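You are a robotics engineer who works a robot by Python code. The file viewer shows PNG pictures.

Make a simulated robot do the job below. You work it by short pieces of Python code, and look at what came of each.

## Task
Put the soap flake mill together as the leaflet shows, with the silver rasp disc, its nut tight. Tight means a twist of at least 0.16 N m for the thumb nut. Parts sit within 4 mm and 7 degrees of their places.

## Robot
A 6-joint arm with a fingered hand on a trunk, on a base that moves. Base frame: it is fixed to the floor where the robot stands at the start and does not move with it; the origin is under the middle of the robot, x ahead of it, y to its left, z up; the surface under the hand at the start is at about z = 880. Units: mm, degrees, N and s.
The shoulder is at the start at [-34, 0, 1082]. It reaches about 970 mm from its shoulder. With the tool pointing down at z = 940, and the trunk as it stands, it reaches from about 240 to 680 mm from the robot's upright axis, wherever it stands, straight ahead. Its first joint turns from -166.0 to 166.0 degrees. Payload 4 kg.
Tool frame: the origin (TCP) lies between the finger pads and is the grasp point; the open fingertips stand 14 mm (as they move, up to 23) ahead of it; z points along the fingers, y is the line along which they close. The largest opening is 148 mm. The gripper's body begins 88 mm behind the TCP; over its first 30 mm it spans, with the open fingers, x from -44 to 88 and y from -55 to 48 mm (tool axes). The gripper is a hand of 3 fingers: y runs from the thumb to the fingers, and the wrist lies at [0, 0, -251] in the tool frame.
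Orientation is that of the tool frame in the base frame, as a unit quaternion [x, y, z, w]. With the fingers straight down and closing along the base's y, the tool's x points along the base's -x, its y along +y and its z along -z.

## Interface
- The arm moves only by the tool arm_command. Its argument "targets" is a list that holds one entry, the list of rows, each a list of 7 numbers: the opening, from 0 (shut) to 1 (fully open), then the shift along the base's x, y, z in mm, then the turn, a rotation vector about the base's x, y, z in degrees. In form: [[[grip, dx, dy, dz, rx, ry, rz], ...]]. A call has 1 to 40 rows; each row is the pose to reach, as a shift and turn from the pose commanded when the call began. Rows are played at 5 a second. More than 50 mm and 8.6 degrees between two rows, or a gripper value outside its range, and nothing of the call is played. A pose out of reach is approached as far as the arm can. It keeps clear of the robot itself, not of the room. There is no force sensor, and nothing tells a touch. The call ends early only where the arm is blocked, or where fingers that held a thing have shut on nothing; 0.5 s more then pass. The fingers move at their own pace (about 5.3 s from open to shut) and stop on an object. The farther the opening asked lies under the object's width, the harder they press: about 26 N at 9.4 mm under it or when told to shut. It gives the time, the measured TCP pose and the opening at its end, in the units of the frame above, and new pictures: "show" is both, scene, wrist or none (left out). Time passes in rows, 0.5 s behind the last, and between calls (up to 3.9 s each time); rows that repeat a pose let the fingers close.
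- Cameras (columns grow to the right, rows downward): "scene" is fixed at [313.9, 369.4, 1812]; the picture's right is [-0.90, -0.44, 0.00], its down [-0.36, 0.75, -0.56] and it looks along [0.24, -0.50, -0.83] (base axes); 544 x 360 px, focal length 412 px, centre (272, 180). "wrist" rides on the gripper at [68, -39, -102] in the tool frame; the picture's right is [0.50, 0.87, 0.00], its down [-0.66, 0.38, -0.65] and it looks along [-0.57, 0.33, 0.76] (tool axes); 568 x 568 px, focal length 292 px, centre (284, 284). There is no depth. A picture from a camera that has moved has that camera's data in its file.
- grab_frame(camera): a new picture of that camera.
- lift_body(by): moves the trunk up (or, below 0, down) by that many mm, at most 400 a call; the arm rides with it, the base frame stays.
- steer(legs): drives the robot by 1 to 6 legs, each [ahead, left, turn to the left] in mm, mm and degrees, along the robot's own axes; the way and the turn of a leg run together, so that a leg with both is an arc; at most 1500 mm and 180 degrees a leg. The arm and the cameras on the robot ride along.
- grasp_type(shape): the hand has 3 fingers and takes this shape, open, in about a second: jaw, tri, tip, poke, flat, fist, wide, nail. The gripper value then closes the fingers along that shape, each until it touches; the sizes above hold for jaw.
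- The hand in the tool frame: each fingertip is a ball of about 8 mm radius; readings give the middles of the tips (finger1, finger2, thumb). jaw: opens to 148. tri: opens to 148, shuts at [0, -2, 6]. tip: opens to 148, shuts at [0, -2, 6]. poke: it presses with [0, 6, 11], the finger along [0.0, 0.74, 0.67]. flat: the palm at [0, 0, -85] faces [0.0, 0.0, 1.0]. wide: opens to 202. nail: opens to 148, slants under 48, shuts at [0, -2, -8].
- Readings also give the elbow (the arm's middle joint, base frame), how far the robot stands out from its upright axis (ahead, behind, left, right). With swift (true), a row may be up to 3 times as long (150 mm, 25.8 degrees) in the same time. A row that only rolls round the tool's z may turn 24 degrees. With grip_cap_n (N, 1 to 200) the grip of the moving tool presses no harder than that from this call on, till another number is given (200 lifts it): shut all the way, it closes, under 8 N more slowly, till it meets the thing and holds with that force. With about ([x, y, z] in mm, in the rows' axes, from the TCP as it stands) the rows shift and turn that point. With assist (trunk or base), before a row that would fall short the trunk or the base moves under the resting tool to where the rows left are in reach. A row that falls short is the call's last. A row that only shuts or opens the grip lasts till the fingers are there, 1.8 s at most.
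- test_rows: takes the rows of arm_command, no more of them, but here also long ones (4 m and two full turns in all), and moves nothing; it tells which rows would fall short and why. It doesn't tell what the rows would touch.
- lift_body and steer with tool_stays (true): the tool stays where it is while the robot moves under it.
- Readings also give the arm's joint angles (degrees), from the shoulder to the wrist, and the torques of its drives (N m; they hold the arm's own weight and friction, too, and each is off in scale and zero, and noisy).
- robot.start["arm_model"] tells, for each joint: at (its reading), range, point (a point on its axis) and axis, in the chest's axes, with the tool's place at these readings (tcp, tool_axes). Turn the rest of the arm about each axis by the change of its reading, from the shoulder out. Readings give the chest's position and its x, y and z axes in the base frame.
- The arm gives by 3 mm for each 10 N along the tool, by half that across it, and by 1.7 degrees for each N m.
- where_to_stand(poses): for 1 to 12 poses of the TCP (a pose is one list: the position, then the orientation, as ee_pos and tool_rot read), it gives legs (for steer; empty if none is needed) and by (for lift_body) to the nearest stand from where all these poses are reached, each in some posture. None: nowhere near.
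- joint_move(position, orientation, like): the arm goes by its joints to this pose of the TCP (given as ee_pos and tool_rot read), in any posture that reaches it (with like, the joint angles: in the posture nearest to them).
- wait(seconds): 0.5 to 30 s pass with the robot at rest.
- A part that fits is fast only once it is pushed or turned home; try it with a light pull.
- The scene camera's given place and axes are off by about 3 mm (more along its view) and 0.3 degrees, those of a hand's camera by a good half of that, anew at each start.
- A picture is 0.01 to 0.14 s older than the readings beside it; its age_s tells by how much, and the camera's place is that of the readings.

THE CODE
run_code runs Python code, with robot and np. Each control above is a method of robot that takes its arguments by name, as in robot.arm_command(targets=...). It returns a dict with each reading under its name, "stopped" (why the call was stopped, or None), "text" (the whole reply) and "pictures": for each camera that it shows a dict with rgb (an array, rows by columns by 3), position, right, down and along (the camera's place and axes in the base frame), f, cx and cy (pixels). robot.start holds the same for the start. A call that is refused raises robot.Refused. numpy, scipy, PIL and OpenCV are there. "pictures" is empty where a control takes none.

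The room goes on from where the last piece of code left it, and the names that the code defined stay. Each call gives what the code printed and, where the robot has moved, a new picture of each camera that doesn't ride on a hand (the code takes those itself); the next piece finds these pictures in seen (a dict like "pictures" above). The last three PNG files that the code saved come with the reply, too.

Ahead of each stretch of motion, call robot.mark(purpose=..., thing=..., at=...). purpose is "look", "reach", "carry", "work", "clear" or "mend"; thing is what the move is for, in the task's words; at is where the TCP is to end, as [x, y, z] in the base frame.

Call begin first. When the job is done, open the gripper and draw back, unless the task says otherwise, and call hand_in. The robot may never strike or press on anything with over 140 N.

Request:
begin()

```text
The code runs in /workdir/runs/start0.
time_s: 0.0
ee_pos: [218.6, -352.5, 1168.6]
tool_rot: [0.0, 1.0, 0.0, 0.0]
grip_width: 147.9
shape: jaw
fingertips: [[71.4, 40.7, 6.5], [-71.5, 40.8, 6.1], [0.5, -82.0, 5.8]]
joint angles: [61.1, 2.4, 0.0, 93.7, 8.4, 79.4, -152.4]
joint torques: [0.76, -10.55, -0.75, -10.36, -0.12, 0.02, -0.3]
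elbow: [51.4, -47.2, 1443.5]
trunk travel left (down, up): [-234.0, 83.0]
robot x, y, heading: [-2.8, 0.7, -0.0]
stands out: [302.0, 299.0, 361.0, 442.0]
chest position: [-64.0, 0.8, 1086.9]
chest axes: [[0.9865, 0.0, -0.1639], [0.0, 1.0, 0.0], [0.1639, 0.0, 0.9865]]
at 0 s; pictures: scene
```

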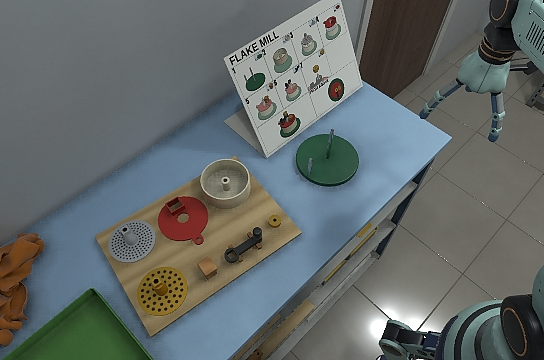

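```python
from PIL import Image
import json
print(robot.start.keys())
print(robot.start['text'])
print(robot.start['arm_model'])
s=robot.grab_frame(camera='scene'); w=robot.grab_frame(camera='wrist')
print(s['text']); 
S=s['pictures']['scene']; W=w['pictures']['wrist']
for k in S:
    if k!='rgb': print(k,S[k], W[k])
im=Image.fromarray(S['rgb'])
im.crop((210,0,390,190)).resize((1080,1140),Image.LANCZOS).save('a.png')
im.crop((85,140,315,345)).resize((1150,1025),Image.LANCZOS).save('b.png')
Image.fromarray(W['rgb']).save('c.png')
```

```text
dict_keys(['stopped', 'text', 'time_s', 'ee_pos', 'tool_rot', 'grip_width', 'shape', 'fingertips', 'joint angles', 'joint torques', 'elbow', 'trunk travel left (down, up)', 'robot x, y, heading', 'stands out', 'chest position', 'chest axes', 'pictures', 'arm_model'])
time_s: 0.0
ee_pos: [218.6, -352.5, 1168.6]
tool_rot: [0.0, 1.0, 0.0, 0.0]
grip_width: 147.9
shape: jaw
fingertips: [[71.4, 40.7, 6.5], [-71.5, 40.8, 6.1], [0.5, -82.0, 5.8]]
joint angles: [61.1, 2.4, 0.0, 93.7, 8.4, 79.4, -152.4]
joint torques: [0.76, -10.55, -0.75, -10.36, -0.12, 0.02, -0.3]
elbow: [51.4, -47.2, 1443.5]
trunk travel left (down, up): [-234.0, 83.0]
robot x, y, heading: [-2.8, 0.7, -0.0]
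stands out: [302.0, 299.0, 361.0, 442.0]
chest position: [-64.0, 0.8, 1086.9]
chest axes: [[0.9865, 0.0, -0.1639], [0.0, 1.0, 0.0], [0.1639, 0.0, 0.9865]]
{'at': [61.12, 2.4, 0.0, 93.74, 8.4, 79.38, -152.35], 'range': [[-164.0, 164.0], [-84.0, 118.0], [0.0, 0.0], [2.0, 147.0], [-164.0, 164.0], [-115.0, 115.0], [-172.0, 172.0]], 'point': [[30.0, 0.0, -167.5], [30.0, 0.0, 0.0], [32.3, -4.1, 112.2], [55.9, -47.0, 372.5], [111.0, -146.8, 398.5], [223.8, -351.4, 373.3], [235.3, -351.4, 304.3]], 'axis': [[0.0, 0.0, -1.0], [0.8757, 0.4829, 0.0], [0.0, 0.0, 0.0], [0.8757, 0.4829, 0.0], [0.4802, -0.8706, -0.1069], [0.8738, 0.4641, 0.1453], [0.1641, 0.0, -0.9864]], 'slides': [False, False, False, False, False, False, False], 'tcp': [264.9, -351.4, 126.1], 'tool_axes': [[-0.9864, -0.0001, -0.1641], [-0.0001, 1.0, -0.0001], [0.1641, 0.0, -0.9864]]}
taken
position [ 313.9  369.4 1812. ] [ 149.8 -390.8 1269.6]
right [-0.8994 -0.4371  0.    ] [-4.999e-01  8.661e-01 -4.000e-04]
down [-0.363   0.747  -0.5569] [0.6563 0.3792 0.6522]
along [ 0.2434 -0.5009 -0.8306] [ 0.5651  0.3258 -0.7579]
f 411.9 291.8
cx 272.0 284.0
cy 180.0 284.0
age_s 0.111 0.114
at 0 s; pictures: a.png, b.png, c.png
```

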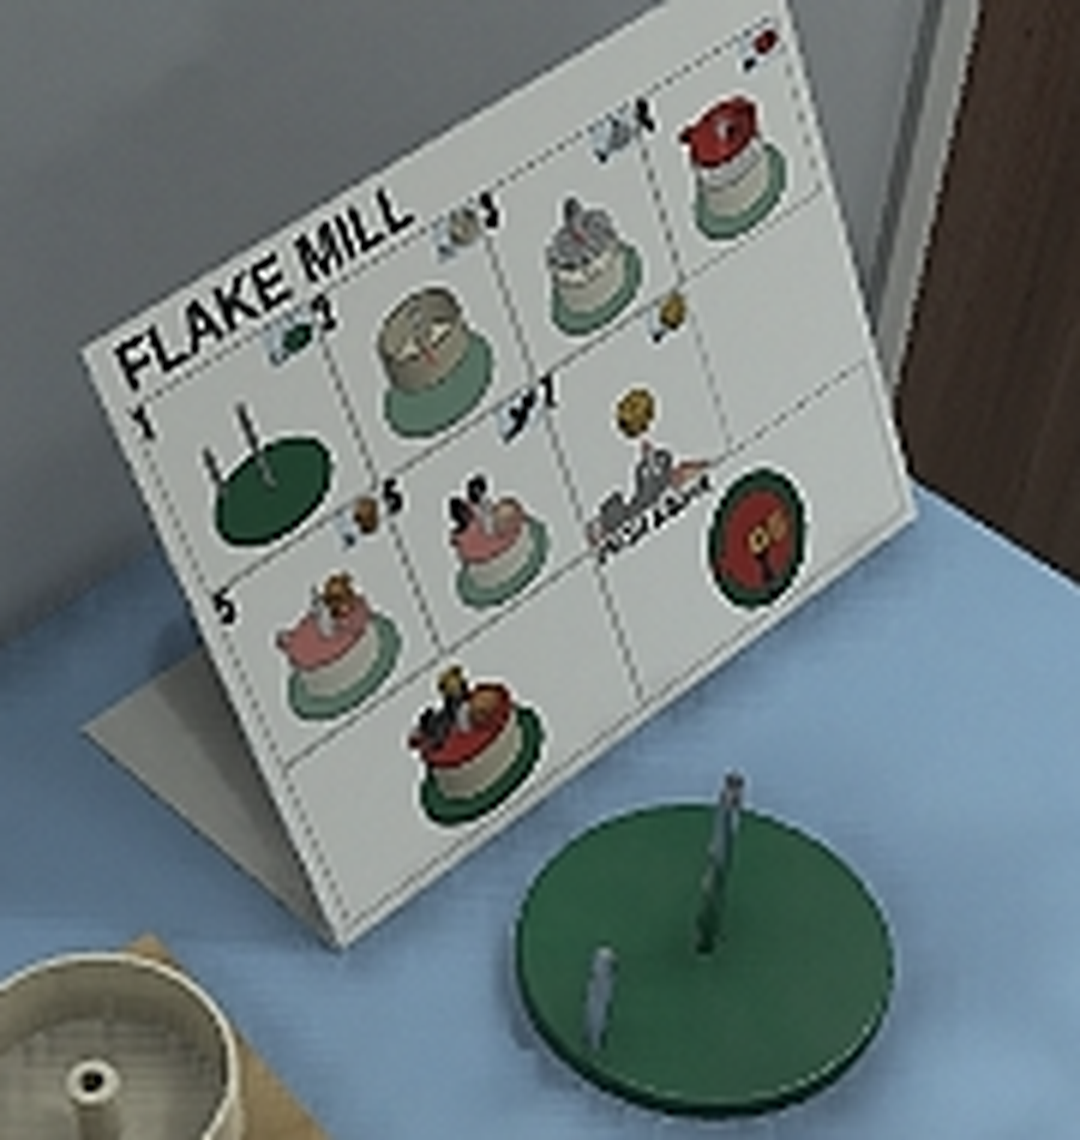

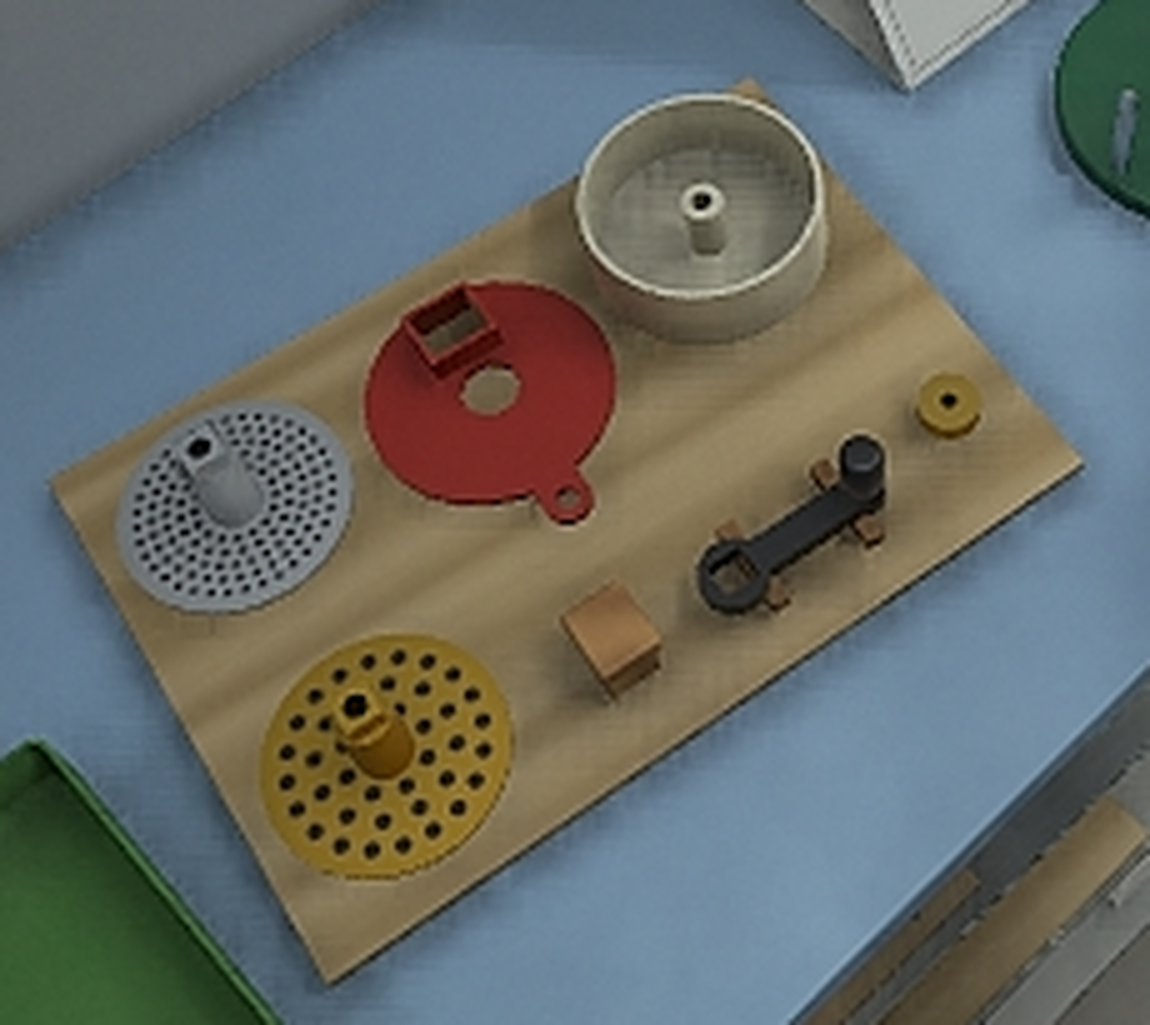

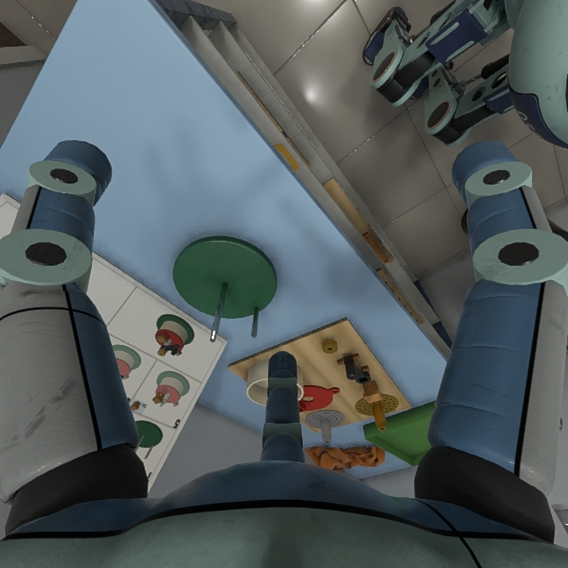

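```python
import cv2
from scipy.spatial.transform import Rotation as Rot
def ray(P,u,v):
    d=np.array(P['along'])+np.array(P['right'])*(u-P['cx'])/P['f']+np.array(P['down'])*(v-P['cy'])/P['f']
    return np.array(P['position'],float),d/np.linalg.norm(d)
def onz(P,u,v,z):
    o,d=ray(P,u,v); return o+d*(z-o[2])/d[2]
def proj(P,X):
    X=np.atleast_2d(X)-np.array(P['position'])
    z=X@np.array(P['along'])
    return np.stack([P['cx']+P['f']*(X@np.array(P['right']))/z,P['cy']+P['f']*(X@np.array(P['down']))/z],-1)
def tri(*obs):
    A=np.zeros((3,3));b=np.zeros(3);rs=[]
    for P,u,v in obs:
        o,d=ray(P,u,v);M=np.eye(3)-np.outer(d,d);A+=M;b+=M@o;rs.append((o,M))
    X=np.linalg.solve(A,b)
    return X.round(1),[round(float(np.linalg.norm(M@(X-o))),1) for o,M in rs]
def crop(P,box,k,name,grid=True,step=10):
    # continuous coords: pixel i covers [i,i+1)
    from PIL import ImageDraw
    rgb=P['rgb'] if isinstance(P,dict) else P
    im=Image.fromarray(rgb).crop(box).resize(((box[2]-box[0])*k,(box[3]-box[1])*k),Image.BICUBIC)
    if grid:
        d=ImageDraw.Draw(im)
        for u in range((box[0]//step+1)*step,box[2],step):
            d.line([((u-box[0])*k,0),((u-box[0])*k,8)],fill=(255,255,0)); d.text(((u-box[0])*k-8,10),str(u),fill=(255,255,0))
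        for v in range((box[1]//step+1)*step,box[3],step):
            d.line([(0,(v-box[1])*k),(8,(v-box[1])*k)],fill=(255,255,0)); d.text((10,(v-box[1])*k-5),str(v),fill=(255,255,0))
        for u in range((box[0]//step+1)*step,box[2],step):
            for v in range((box[1]//step+1)*step,box[3],step):
                x,y=(u-box[0])*k,(v-box[1])*k
                d.point([(x,y),(x+1,y),(x,y+1),(x-1,y),(x,y-1)],fill=(255,0,255))
    if name: im.save(name)
    return im
def ortho(P,x0,x1,y0,y1,z,k=3):
    # picture: right=+x, up=+y
    xs=x0+(np.arange(int((x1-x0)*k))+.5)/k; ys=y1-(np.arange(int((y1-y0)*k))+.5)/k
    X,Y=np.meshgrid(xs,ys)
    uv=proj(P,np.stack([X.ravel(),Y.ravel(),np.full(X.size,z)],-1)).reshape(*X.shape,2)-.5
    return cv2.remap(P['rgb'],uv[...,0].astype('f4'),uv[...,1].astype('f4'),cv2.INTER_CUBIC)
S0,W0=S,W
s2=robot.grab_frame(camera='scene')['pictures']['scene']
print(np.abs(s2['rgb'].astype(int)-S['rgb']).mean())
crop(W,(160,220,420,460),4,'a.png')
crop(S,(285,115,370,195),12,'b.png')
Image.fromarray(ortho(S,150,950,-450,350,880,1.4)).save('c.png')
for n,(u,v) in dict(base=(327.5,158),bowl=(226.5,190),lid=(183,218),silver=(132,241),gold=(162.5,291),block=(208,271),nut=(275,222),crank=(232,256)).items(): print(n,onz(S,u,v,890).round())
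```

```text
0.871897126906318
base [ 477. -321.  890.]
bowl [ 679. -105.  890.]
lid [736.  17. 890.]
silver [814. 125. 890.]
gold [676. 197. 890.]
block [607. 110. 890.]
nut [522. -75. 890.]
crank [574.  53. 890.]
at 0 s; pictures: a.png, b.png, c.png
```

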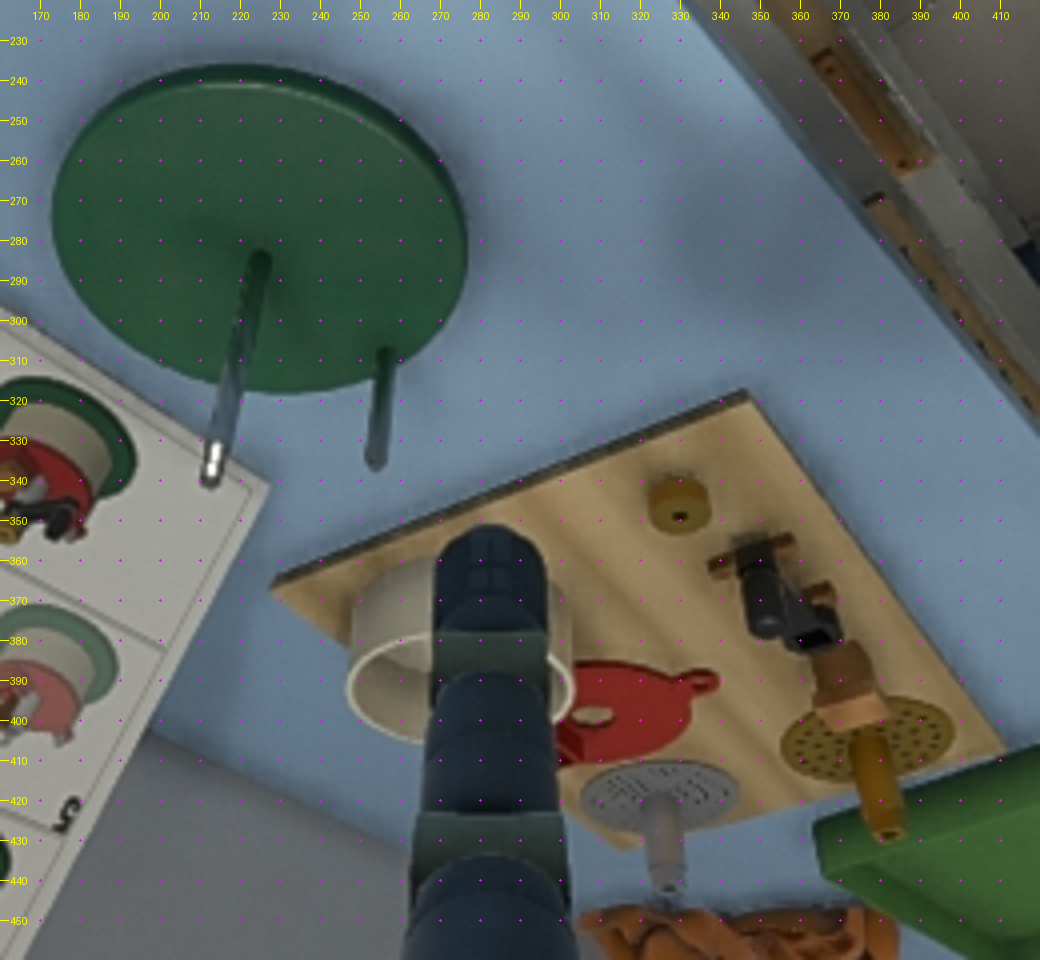

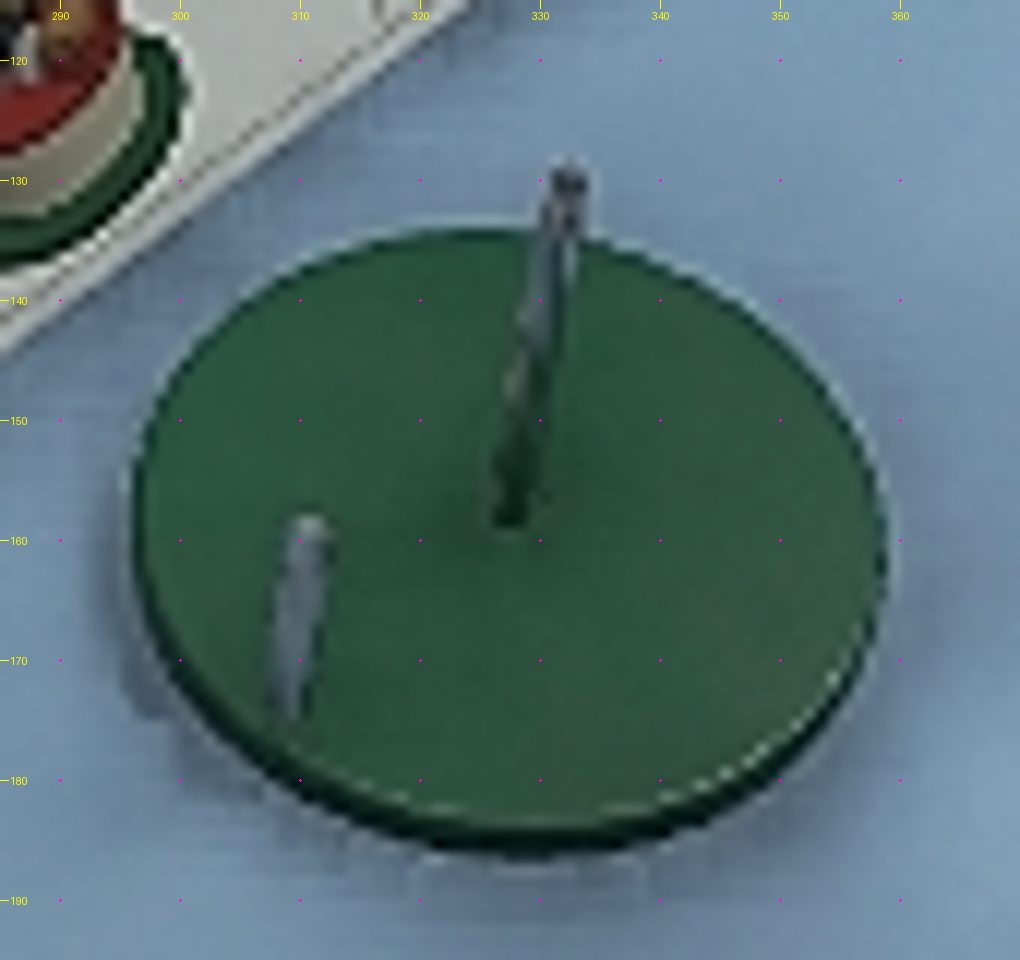

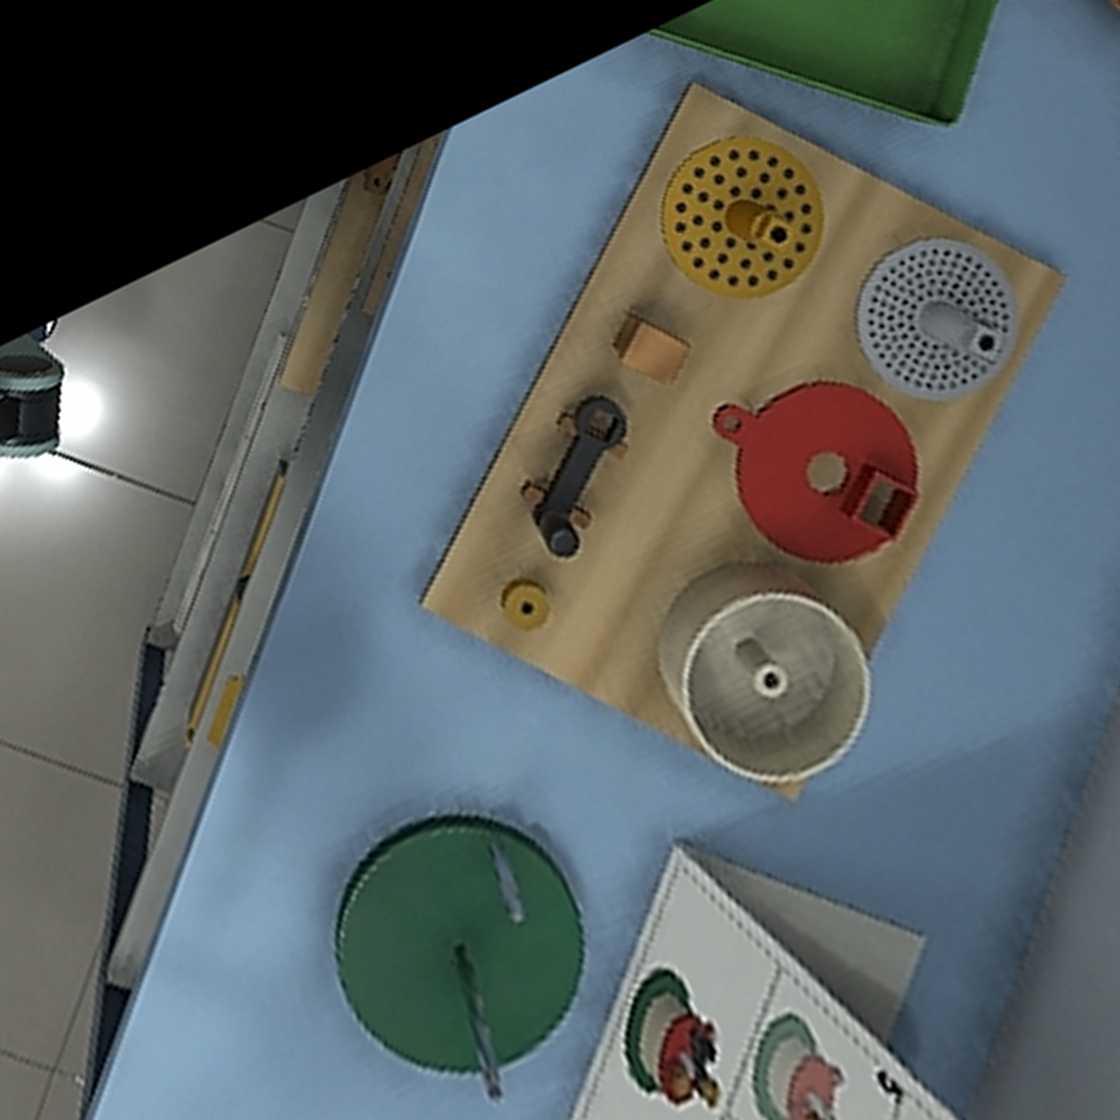

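```python
def avg(cam,n=6):
    Ps=[robot.grab_frame(camera=cam)['pictures'][cam] for _ in range(n)]
    P=dict(Ps[-1]); P['rgb']=np.mean([p['rgb'].astype(float) for p in Ps],0).round().astype('u1'); return P
S=S0=avg('scene',10); W=W0=avg('wrist',4)
print('post foot',tri((S,327.5,157.8),(W,225,284.7)))
print('post top',tri((S,332.4,130.0),(W,212.5,340.3)))
print('pin foot',tri((S,309,174),(W,256.4,308)))
print('pin top',tri((S,310.9,159),(W,253.8,335.8)))
print('board c',tri((S,85+1084/5,140+462/5),(W,346.5,320.5)))
print('board c2',tri((S,85+749/5,140+77/5),(W,227.3,366.8)))
print('board c3',tri((S,85+329/5,140+983/5),(W,411.5,407.5)))
print('nut hole',tri((S,85+948/5,140+401/5),(W,330,349)))
print('knob top',tri((S,85+862/5,140+455/5),(W,352,376)))
print('gold top',tri((S,85+355/5,140+706/5),(W,381.8,428.3)))
print('silver top',tri((S,85+199/5,140+447/5),(W,327,442)))
print('lid hole',tri((S,85+490/5,140+390/5),(W,308,398.5)))
print('lid ear',tri((S,85+568/5,140+497/5),(W,335.5,390.5)))
print('crank hole',tri((S,85+731/5,140+572/5),(W,363.3,379)))
print('leaf corner',tri((S,210+343/6,950/6),(W,227.3,341.3)))
src=np.float32([[210+80/6,348/6],[210+765/6,-55/6],[210+916/6,516/6],[210+343/6,950/6]])-.5
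dst=np.float32([[0,0],[1300,0],[1300,1150],[0,1150]])
H=cv2.getPerspectiveTransform(src,dst)
Image.fromarray(cv2.warpPerspective(S['rgb'],H,(1300,1150),flags=cv2.INTER_LANCZOS4)).save('a.png')
crop(S,(150,150,260,255),10,'b.png')
crop(S,(190,205,295,290),11,'c.png')
```

```text
post foot (array([ 476.4, -316.1,  898.6]), [0.9, 0.9])
post top (array([ 476.6, -315.5, 1015.5]), [0.4, 0.4])
pin foot (array([ 501.6, -244.8,  896.5]), [1.0, 1.0])
pin top (array([ 501.3, -245.4,  961.9]), [0.1, 0.1])
board c (array([450.2, -78.2, 891.4]), [1.5, 1.5])
board c2 (array([ 713.8, -215.2,  889.7]), [0.8, 0.8])
board c3 (array([641.8, 291.1, 889.4]), [0.4, 0.4])
nut hole (array([520.4, -69.9, 910.1]), [0.4, 0.4])
knob top (array([536. ,  -9.6, 944.2]), [0.1, 0.1])
gold top (array([676.9, 196.3, 951.3]), [0.4, 0.4])
silver top (array([813.1, 125.1, 952.6]), [0.1, 0.1])
lid hole (array([734.9,  17.9, 893.7]), [0.1, 0.1])
lid ear (array([666.3,  52.9, 895.8]), [1.0, 1.0])
crank hole (array([571.5,  57.8, 912.1]), [0.4, 0.4])
leaf corner (array([ 630. , -249.4,  886.5]), [0.8, 0.8])
at 0 s; pictures: a.png, b.png, c.png
```

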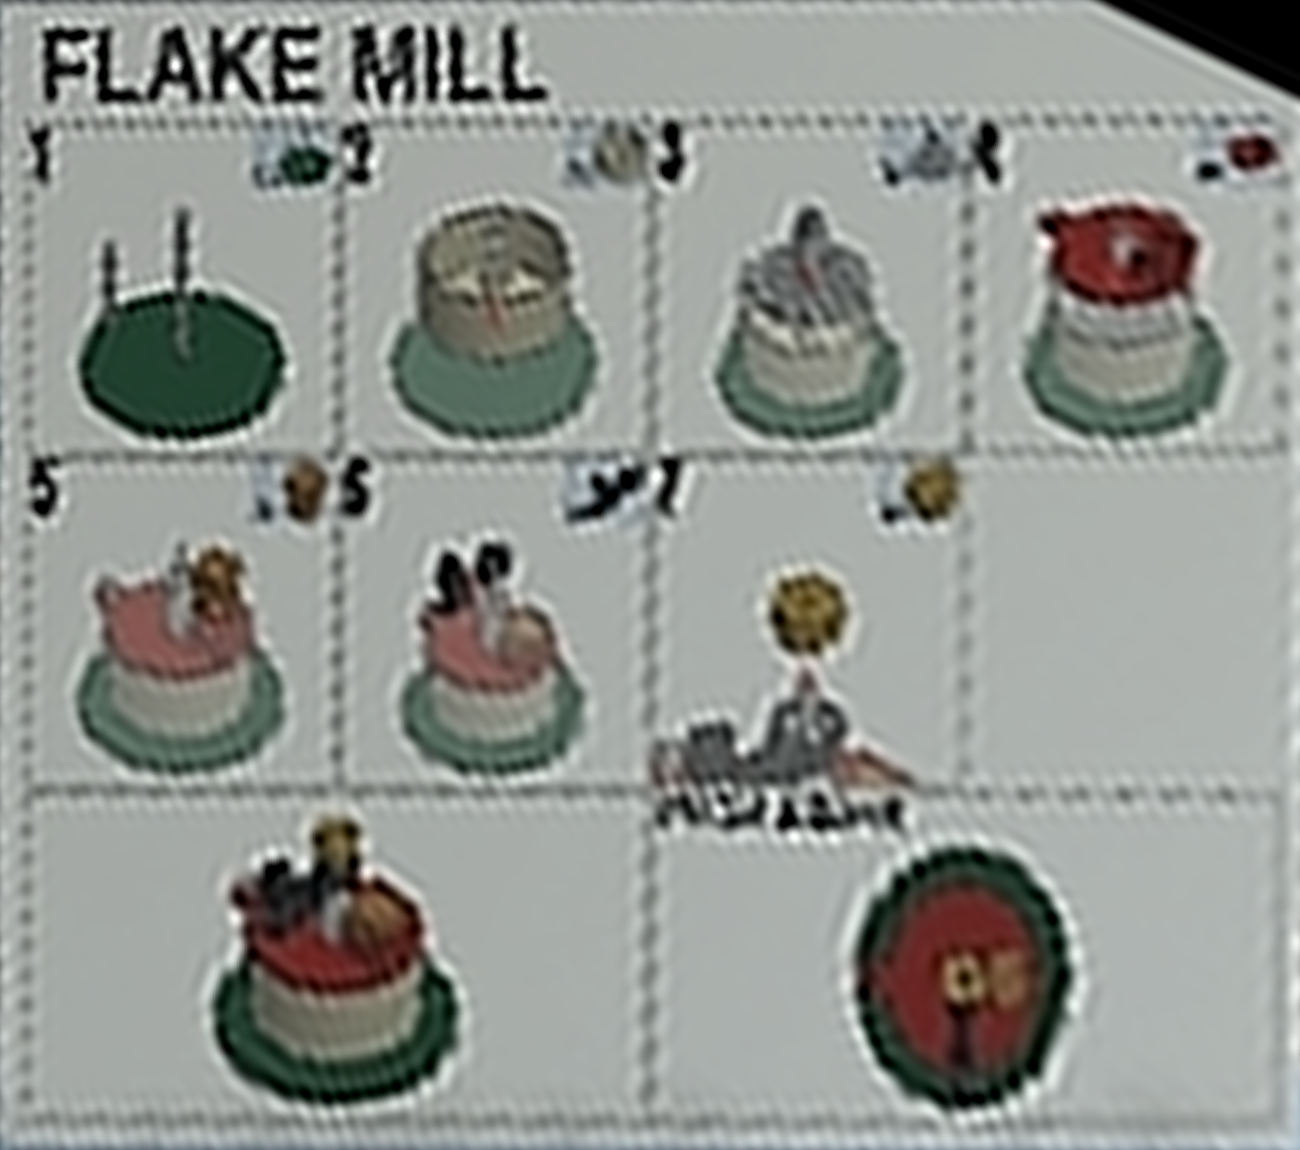

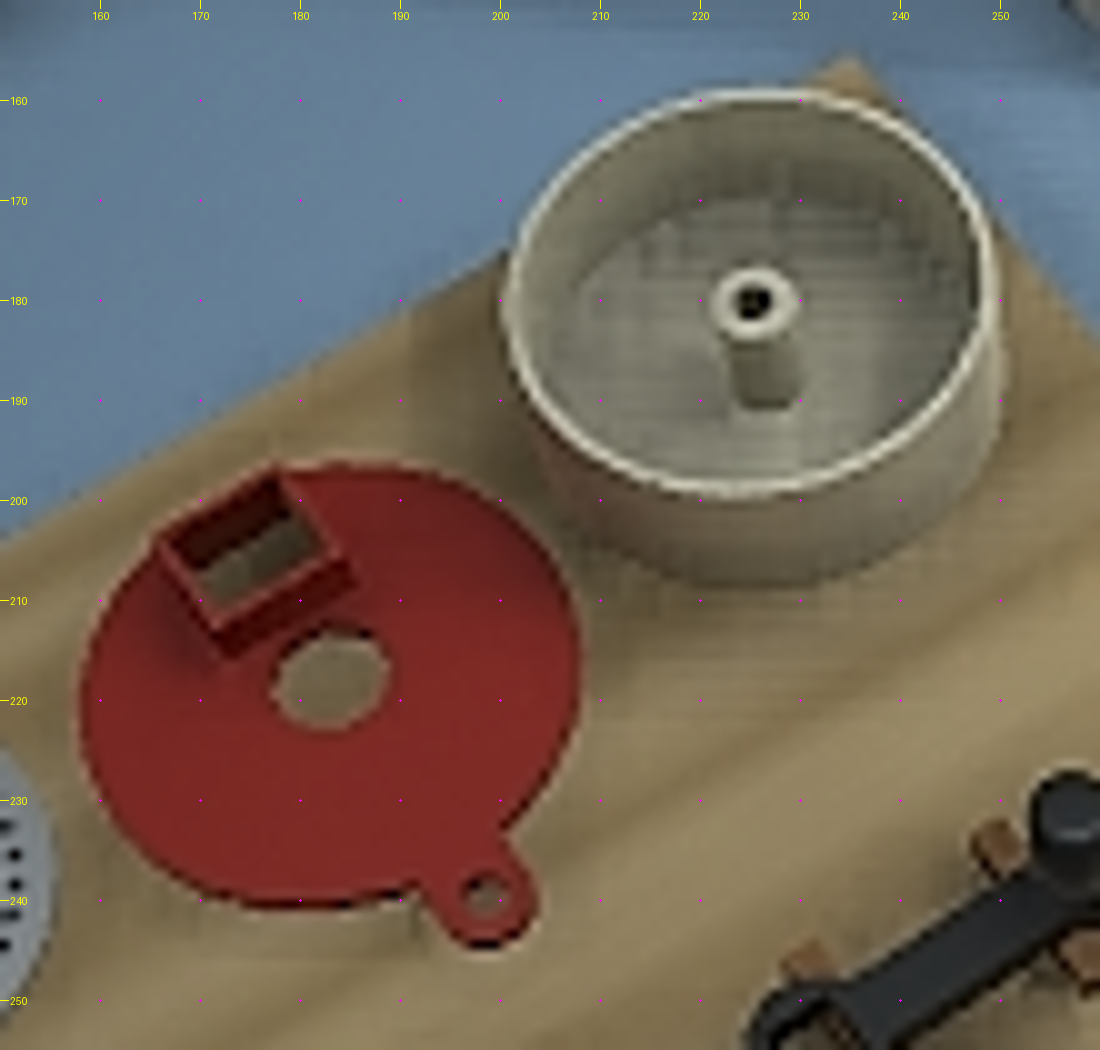

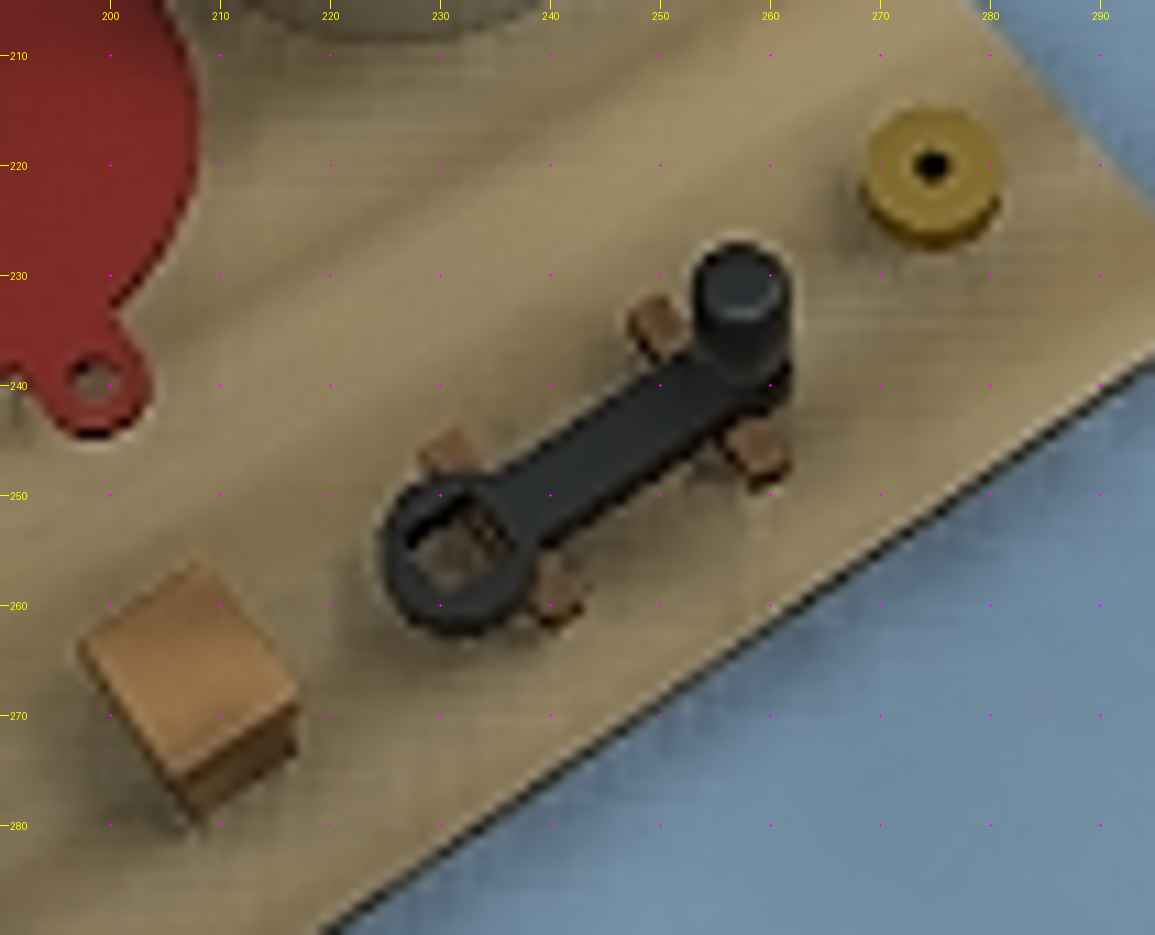

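```python
import time
R0=Rot.from_quat([0,1,0,0])
def Ry(yaw): return Rot.from_euler('z',yaw,degrees=True)*R0
def pose(p,yaw): return [float(x) for x in p]+[float(x) for x in Ry(yaw).as_quat()]
print('foot',onz(S,385,325,30),onz(S,378,345,30), onz(W,365,55,30),onz(W,390,105,80))
poses=[pose([678,-100,935],0),pose([678,-100,1075],0),pose([476,-316,1080],0),pose([476,-316,940],0),pose([813,125,925],0),pose([813,125,1000],0),pose([770,0,910],60),pose([520,-70,905],0)]
print(robot.where_to_stand(poses=poses)['text'])
for p in poses: print(p[:3],robot.where_to_stand(poses=[p])['text'])
p0=np.array(robot.start['ee_pos'])
for p in [[678,-100,935],[813,125,925],[476,-316,1080]]:
    print(robot.test_rows(targets=[[[1,*(np.array(p)-p0),0,0,0]]])['text'])
crop(S,(360,200,544,360),6,'a.png')
crop(W,(310,330,410,440),10,'b.png')
crop(S,(100,210,200,325),10,'c.png')
```

```text
foot [  86.2979412  -251.73739859   30.        ] [  88.17997701 -161.89279465   30.        ] [  63.19352715 -128.57030567   30.        ] [130.18959997  28.09007362  80.        ]
legs: [[150.0, 150.0, 0.0], [0.0, 0.0, 90.0]]
by: 0.0
[678.0, -100.0, 935.0] legs: [[150.0, 150.0, 0.0]]
by: 0.0
[678.0, -100.0, 1075.0] legs: [[150.0, 150.0, 0.0]]
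by: 0.0
[476.0, -316.0, 1080.0] legs: [[75.0, 0.0, 0.0]]
by: 0.0
[476.0, -316.0, 940.0] legs: [[75.0, 0.0, 0.0]]
by: 0.0
[813.0, 125.0, 925.0] legs: [[150.0, 150.0, 0.0], [0.0, 0.0, 60.0]]
by: 0.0
[813.0, 125.0, 1000.0] legs: [[150.0, 150.0, 0.0], [0.0, 0.0, 90.0]]
by: 0.0
[770.0, 0.0, 910.0] legs: [[150.0, 150.0, 0.0]]
by: 0.0
[520.0, -70.0, 905.0] legs: []
by: 0.0
every row is in reach
fingertips at the last pose, as now bent (base frame): [[607.0, -58.0, 928.0], [749.0, -58.0, 928.0], [678.0, -181.0, 928.0]]
would fall short: row 1 (row 1: the arm is stretched; short by 189.0 mm and 0.0 degrees; no clear posture reaches the last pose from here; it does with the base 200.0 mm ahead and 0.0 to the left; with assist the robot looks for a place from which the rows are in reach)
fingertips at the last pose, as now bent (base frame): [[742.0, 167.0, 918.0], [884.0, 167.0, 918.0], [813.0, 44.0, 918.0]]
every row is in reach
fingertips at the last pose, as now bent (base frame): [[405.0, -274.0, 1073.0], [547.0, -274.0, 1073.0], [476.0, -397.0, 1073.0]]
at 0 s; pictures: scene, a.png, b.png, c.png
```

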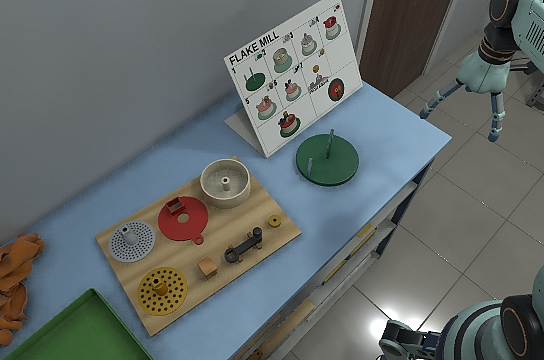

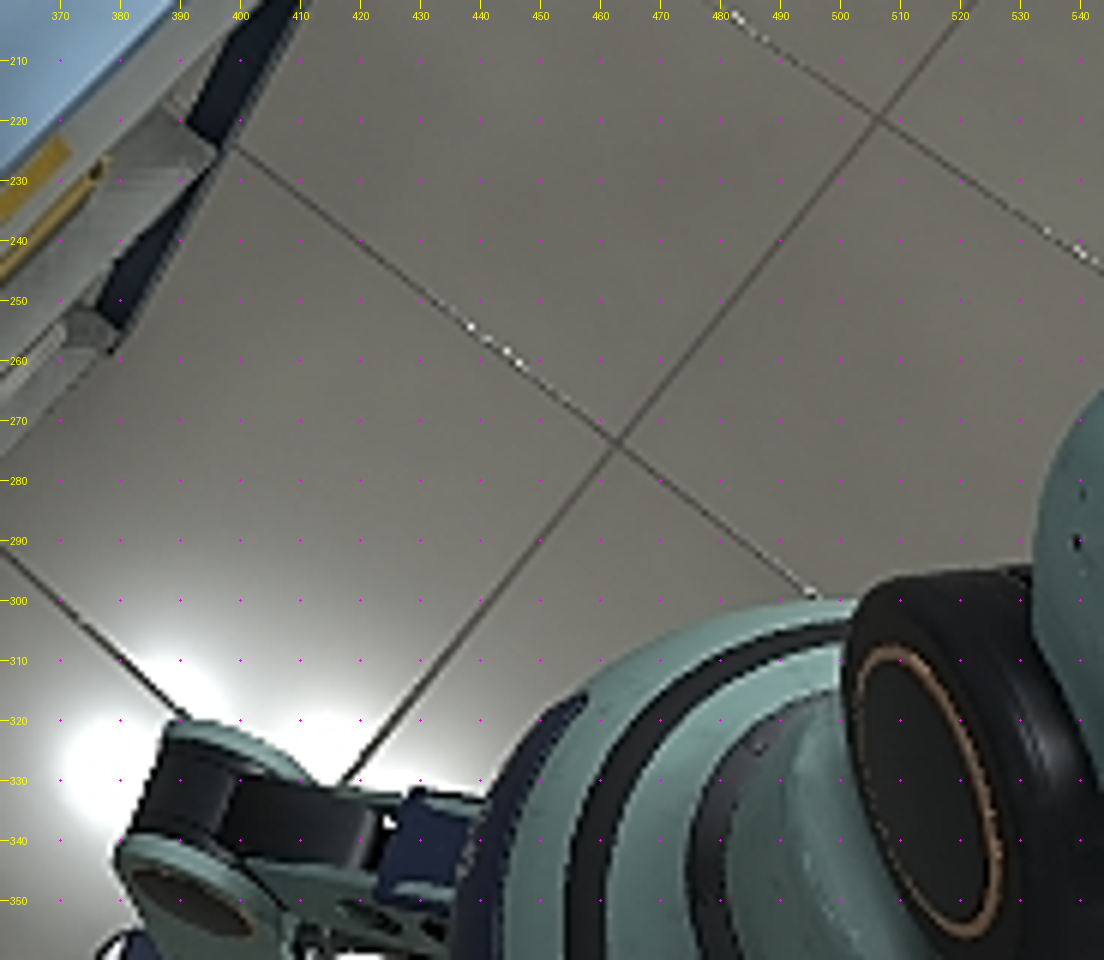

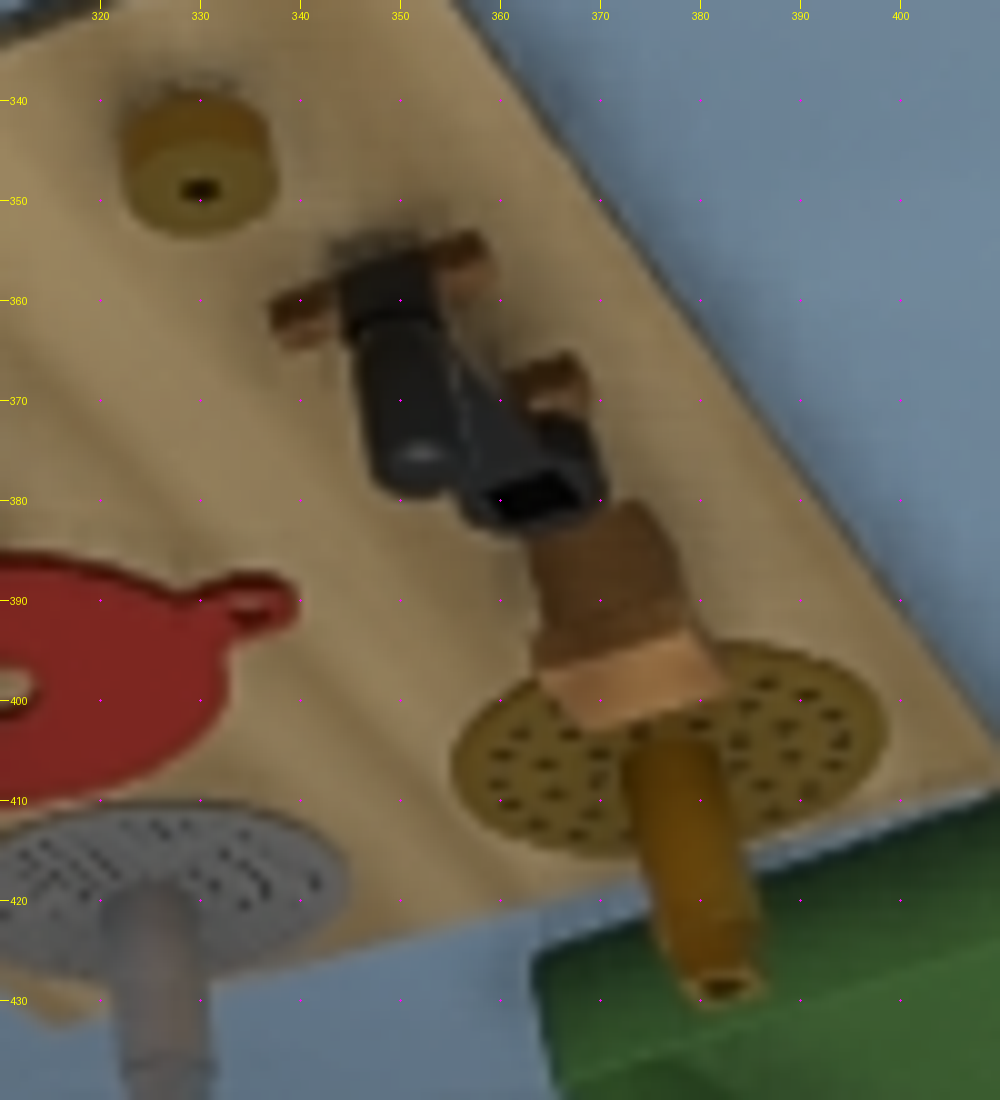

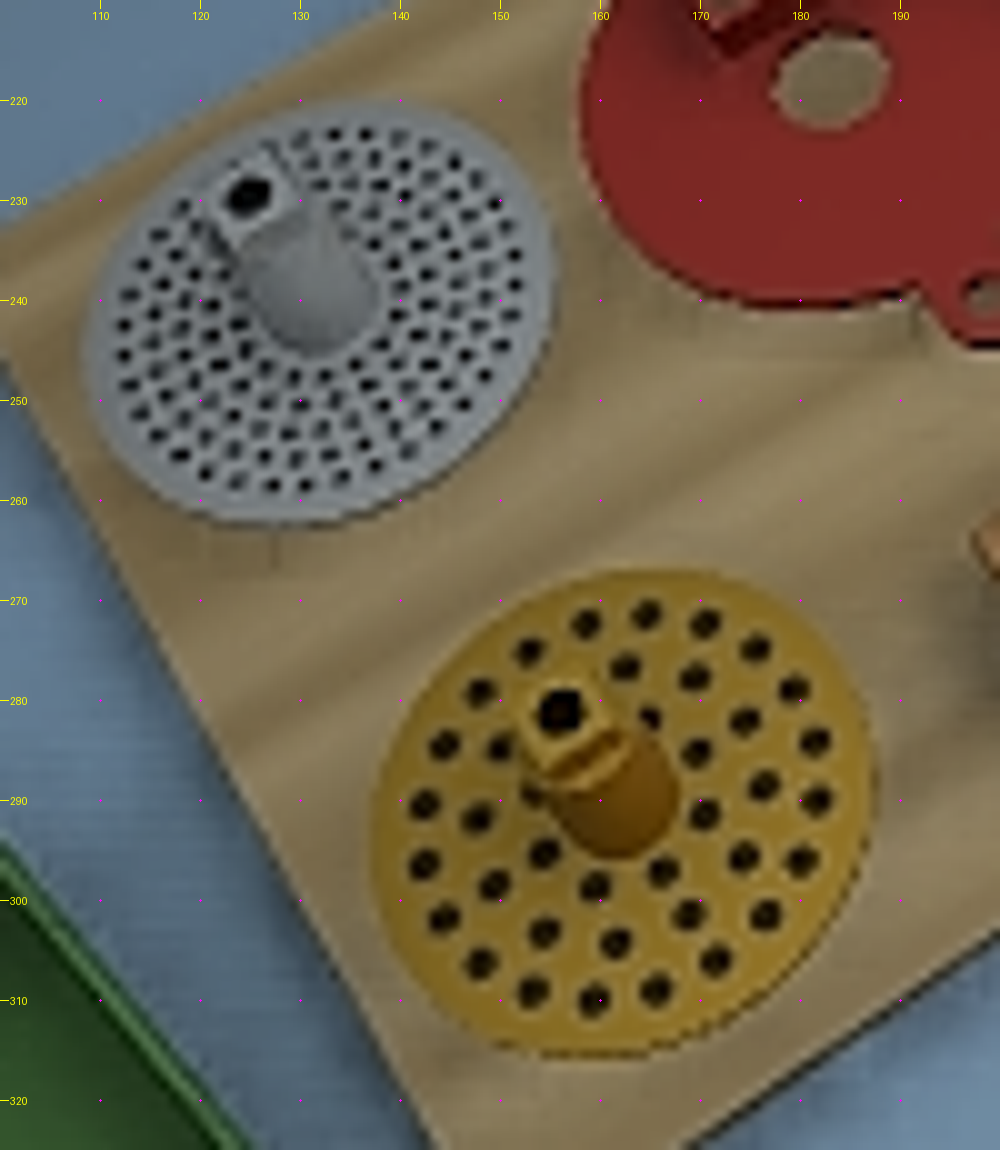

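```python
crop(W,(340,0,568,170),5,'a.png')
crop(W,(130,0,470,380),3,'b.png',step=20)
print('knee',tri((S,389,322),(W,371,84)), tri((S,379,342),(W,399,108)))
for u,v in [(450,137),(400,188),(300,289),(232,358)]: 
    X=onz(S,u,v,883); print('edge',X.round(),X[:2]@[.941,-.338])
for u,v in [(150,0),(330,220),(420,324)]: 
    X=onz(W,u,v,883); print('edgeW',X.round(),X[:2]@[.941,-.338])
for u,v in [(380,257),(397,226)]:
    X=onz(S,u,v,0); print('foot',X.round(),X[:2]@[.941,-.338])
for z in (700,800,900): print(z,onz(S,436,352,z).round(),onz(S,460,313,z).round(),onz(W,509,70,z).round(),onz(W,540,135,z).round())
```

```text
knee (array([ 122.6, -148.8,  371.1]), [2.1, 2.1]) (array([132. , -61. , 401.9]), [3.2, 3.2])
edge [ 185. -554.  883.] 361.10289584342627
edge [ 266. -318.  883.] 357.9016975396687
edge [396.  53. 883.] 354.4737761169878
edge [465. 252. 883.] 352.16838738685885
edgeW [ 193. -513.  883.] 355.1661941846656
edgeW [ 297. -228.  883.] 356.28974890947404
edgeW [394.  61. 883.] 349.972188546815
foot [ 197. -553.    0.] 372.36295702203057
foot [ 172. -747.    0.] 414.0635900775256
700 [ 35. -10. 700.] [   1. -136.  700.] [ 11. -61. 700.] [ 41.  75. 700.]
800 [ 60.  24. 800.] [ 29. -91. 800.] [  35. -119.  800.] [ 60.  -7. 800.]
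900 [ 85.  58. 900.] [ 57. -45. 900.] [  60. -177.  900.] [ 79. -89. 900.]
at 0 s; pictures: a.png, b.png
```

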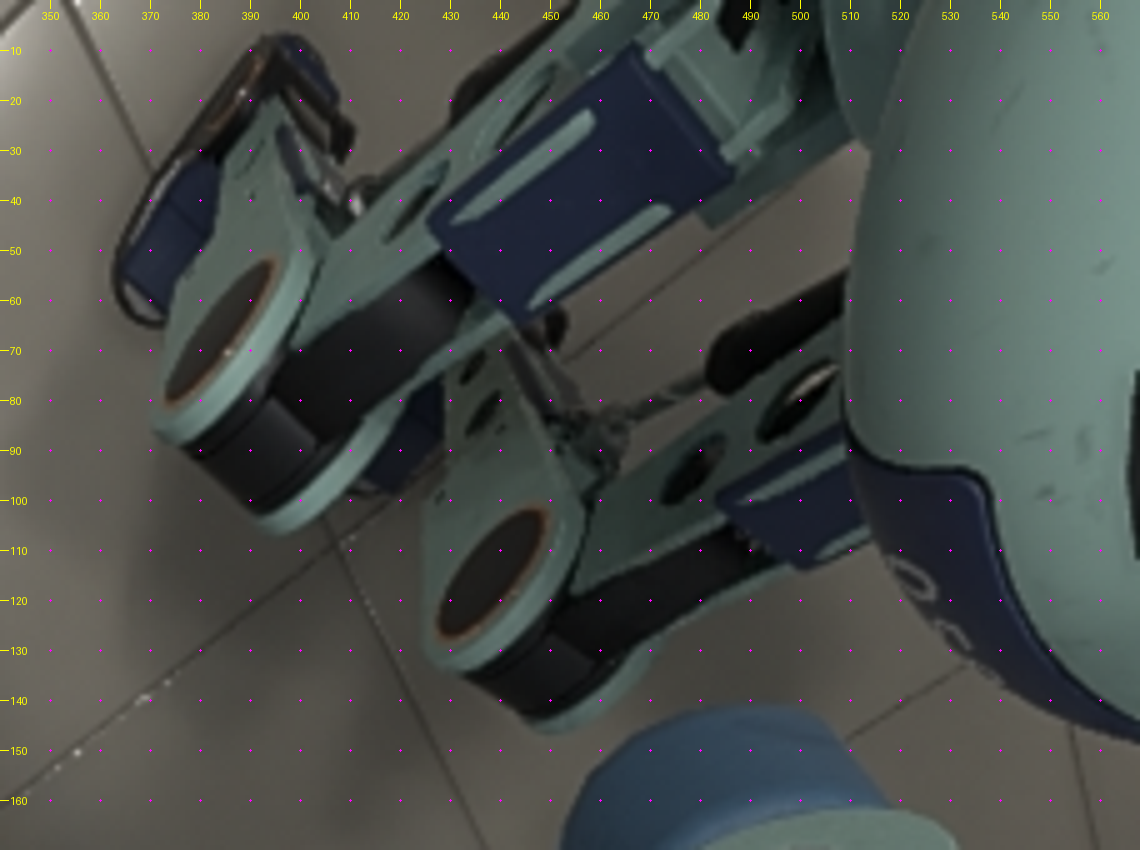

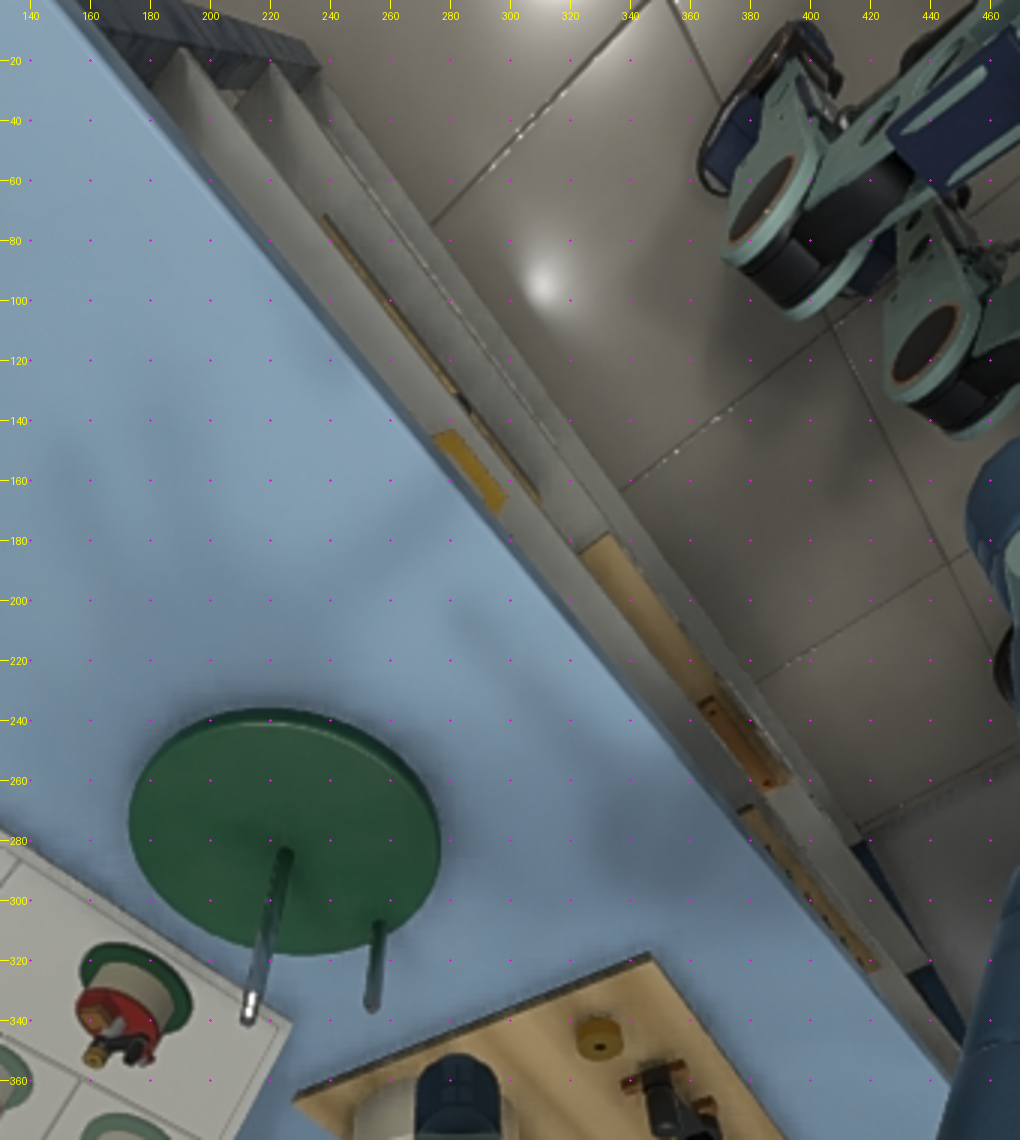

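```python
robot.mark(purpose='reach',thing='bowl',at=[678,-100,936])
r=robot.steer(legs=[[166,142,-15]])
print(r['text'])
V={}
def snap(name,n=4):
    g=robot.grab_frame(camera='wrist')
    P=avg('wrist',n); P['ee']=np.array(last['ee_pos']); P['q']=np.array(last['tool_rot']); P['tips']=np.array(last['fingertips']); V[name]=P
    V['s_'+name]=avg('scene',n)
    return P
last=r
P=snap('st')
print({k:v for k,v in P.items() if k!='rgb'})
crop(P,(0,0,568,568),2,'a.png',step=40)
```

```text
time_s: 6.3
ee_pos: [289.7, -286.9, 1167.6]
tool_rot: [0.112, 0.994, 0.001, 0.0]
grip_width: 147.9
shape: jaw
fingertips: [[71.4, 40.7, 6.5], [-71.5, 40.8, 6.1], [0.5, -82.0, 5.8]]
joint angles: [61.1, 2.4, 0.0, 93.7, 8.4, 79.4, -152.4]
joint torques: [0.78, -10.43, -0.93, -10.52, -0.1, -0.01, -0.28]
elbow: [196.0, 44.7, 1444.3]
trunk travel left (down, up): [-234.0, 83.0]
robot x, y, heading: [155.1, 104.7, -12.7]
stands out: [302.0, 299.0, 361.0, 442.0]
chest position: [91.5, 117.7, 1087.0]
chest axes: [[0.9618, -0.2192, -0.1639], [0.2222, 0.975, 0.0], [0.1598, -0.0364, 0.9865]]
stopped in leg 1: the robot was blocked (the scanner: something stands in the base's way); the commanded pose is now the measured one
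{'position': array([ 214.1, -309.8, 1270. ]), 'right': array([-2.944e-01,  9.557e-01, -9.000e-04]), 'down': array([0.7232, 0.2234, 0.6536]), 'along': array([ 0.6248,  0.1918, -0.7569]), 'f': 291.8, 'cx': 284.0, 'cy': 284.0, 'age_s': 0.132, 'ee': array([ 289.7, -286.9, 1167.6]), 'q': array([0.112, 0.994, 0.001, 0.   ]), 'tips': array([[ 71.4,  40.7,   6.5],
       [-71.5,  40.8,   6.1],
       [  0.5, -82. ,   5.8]])}
at 6 s; pictures: scene, a.png
```

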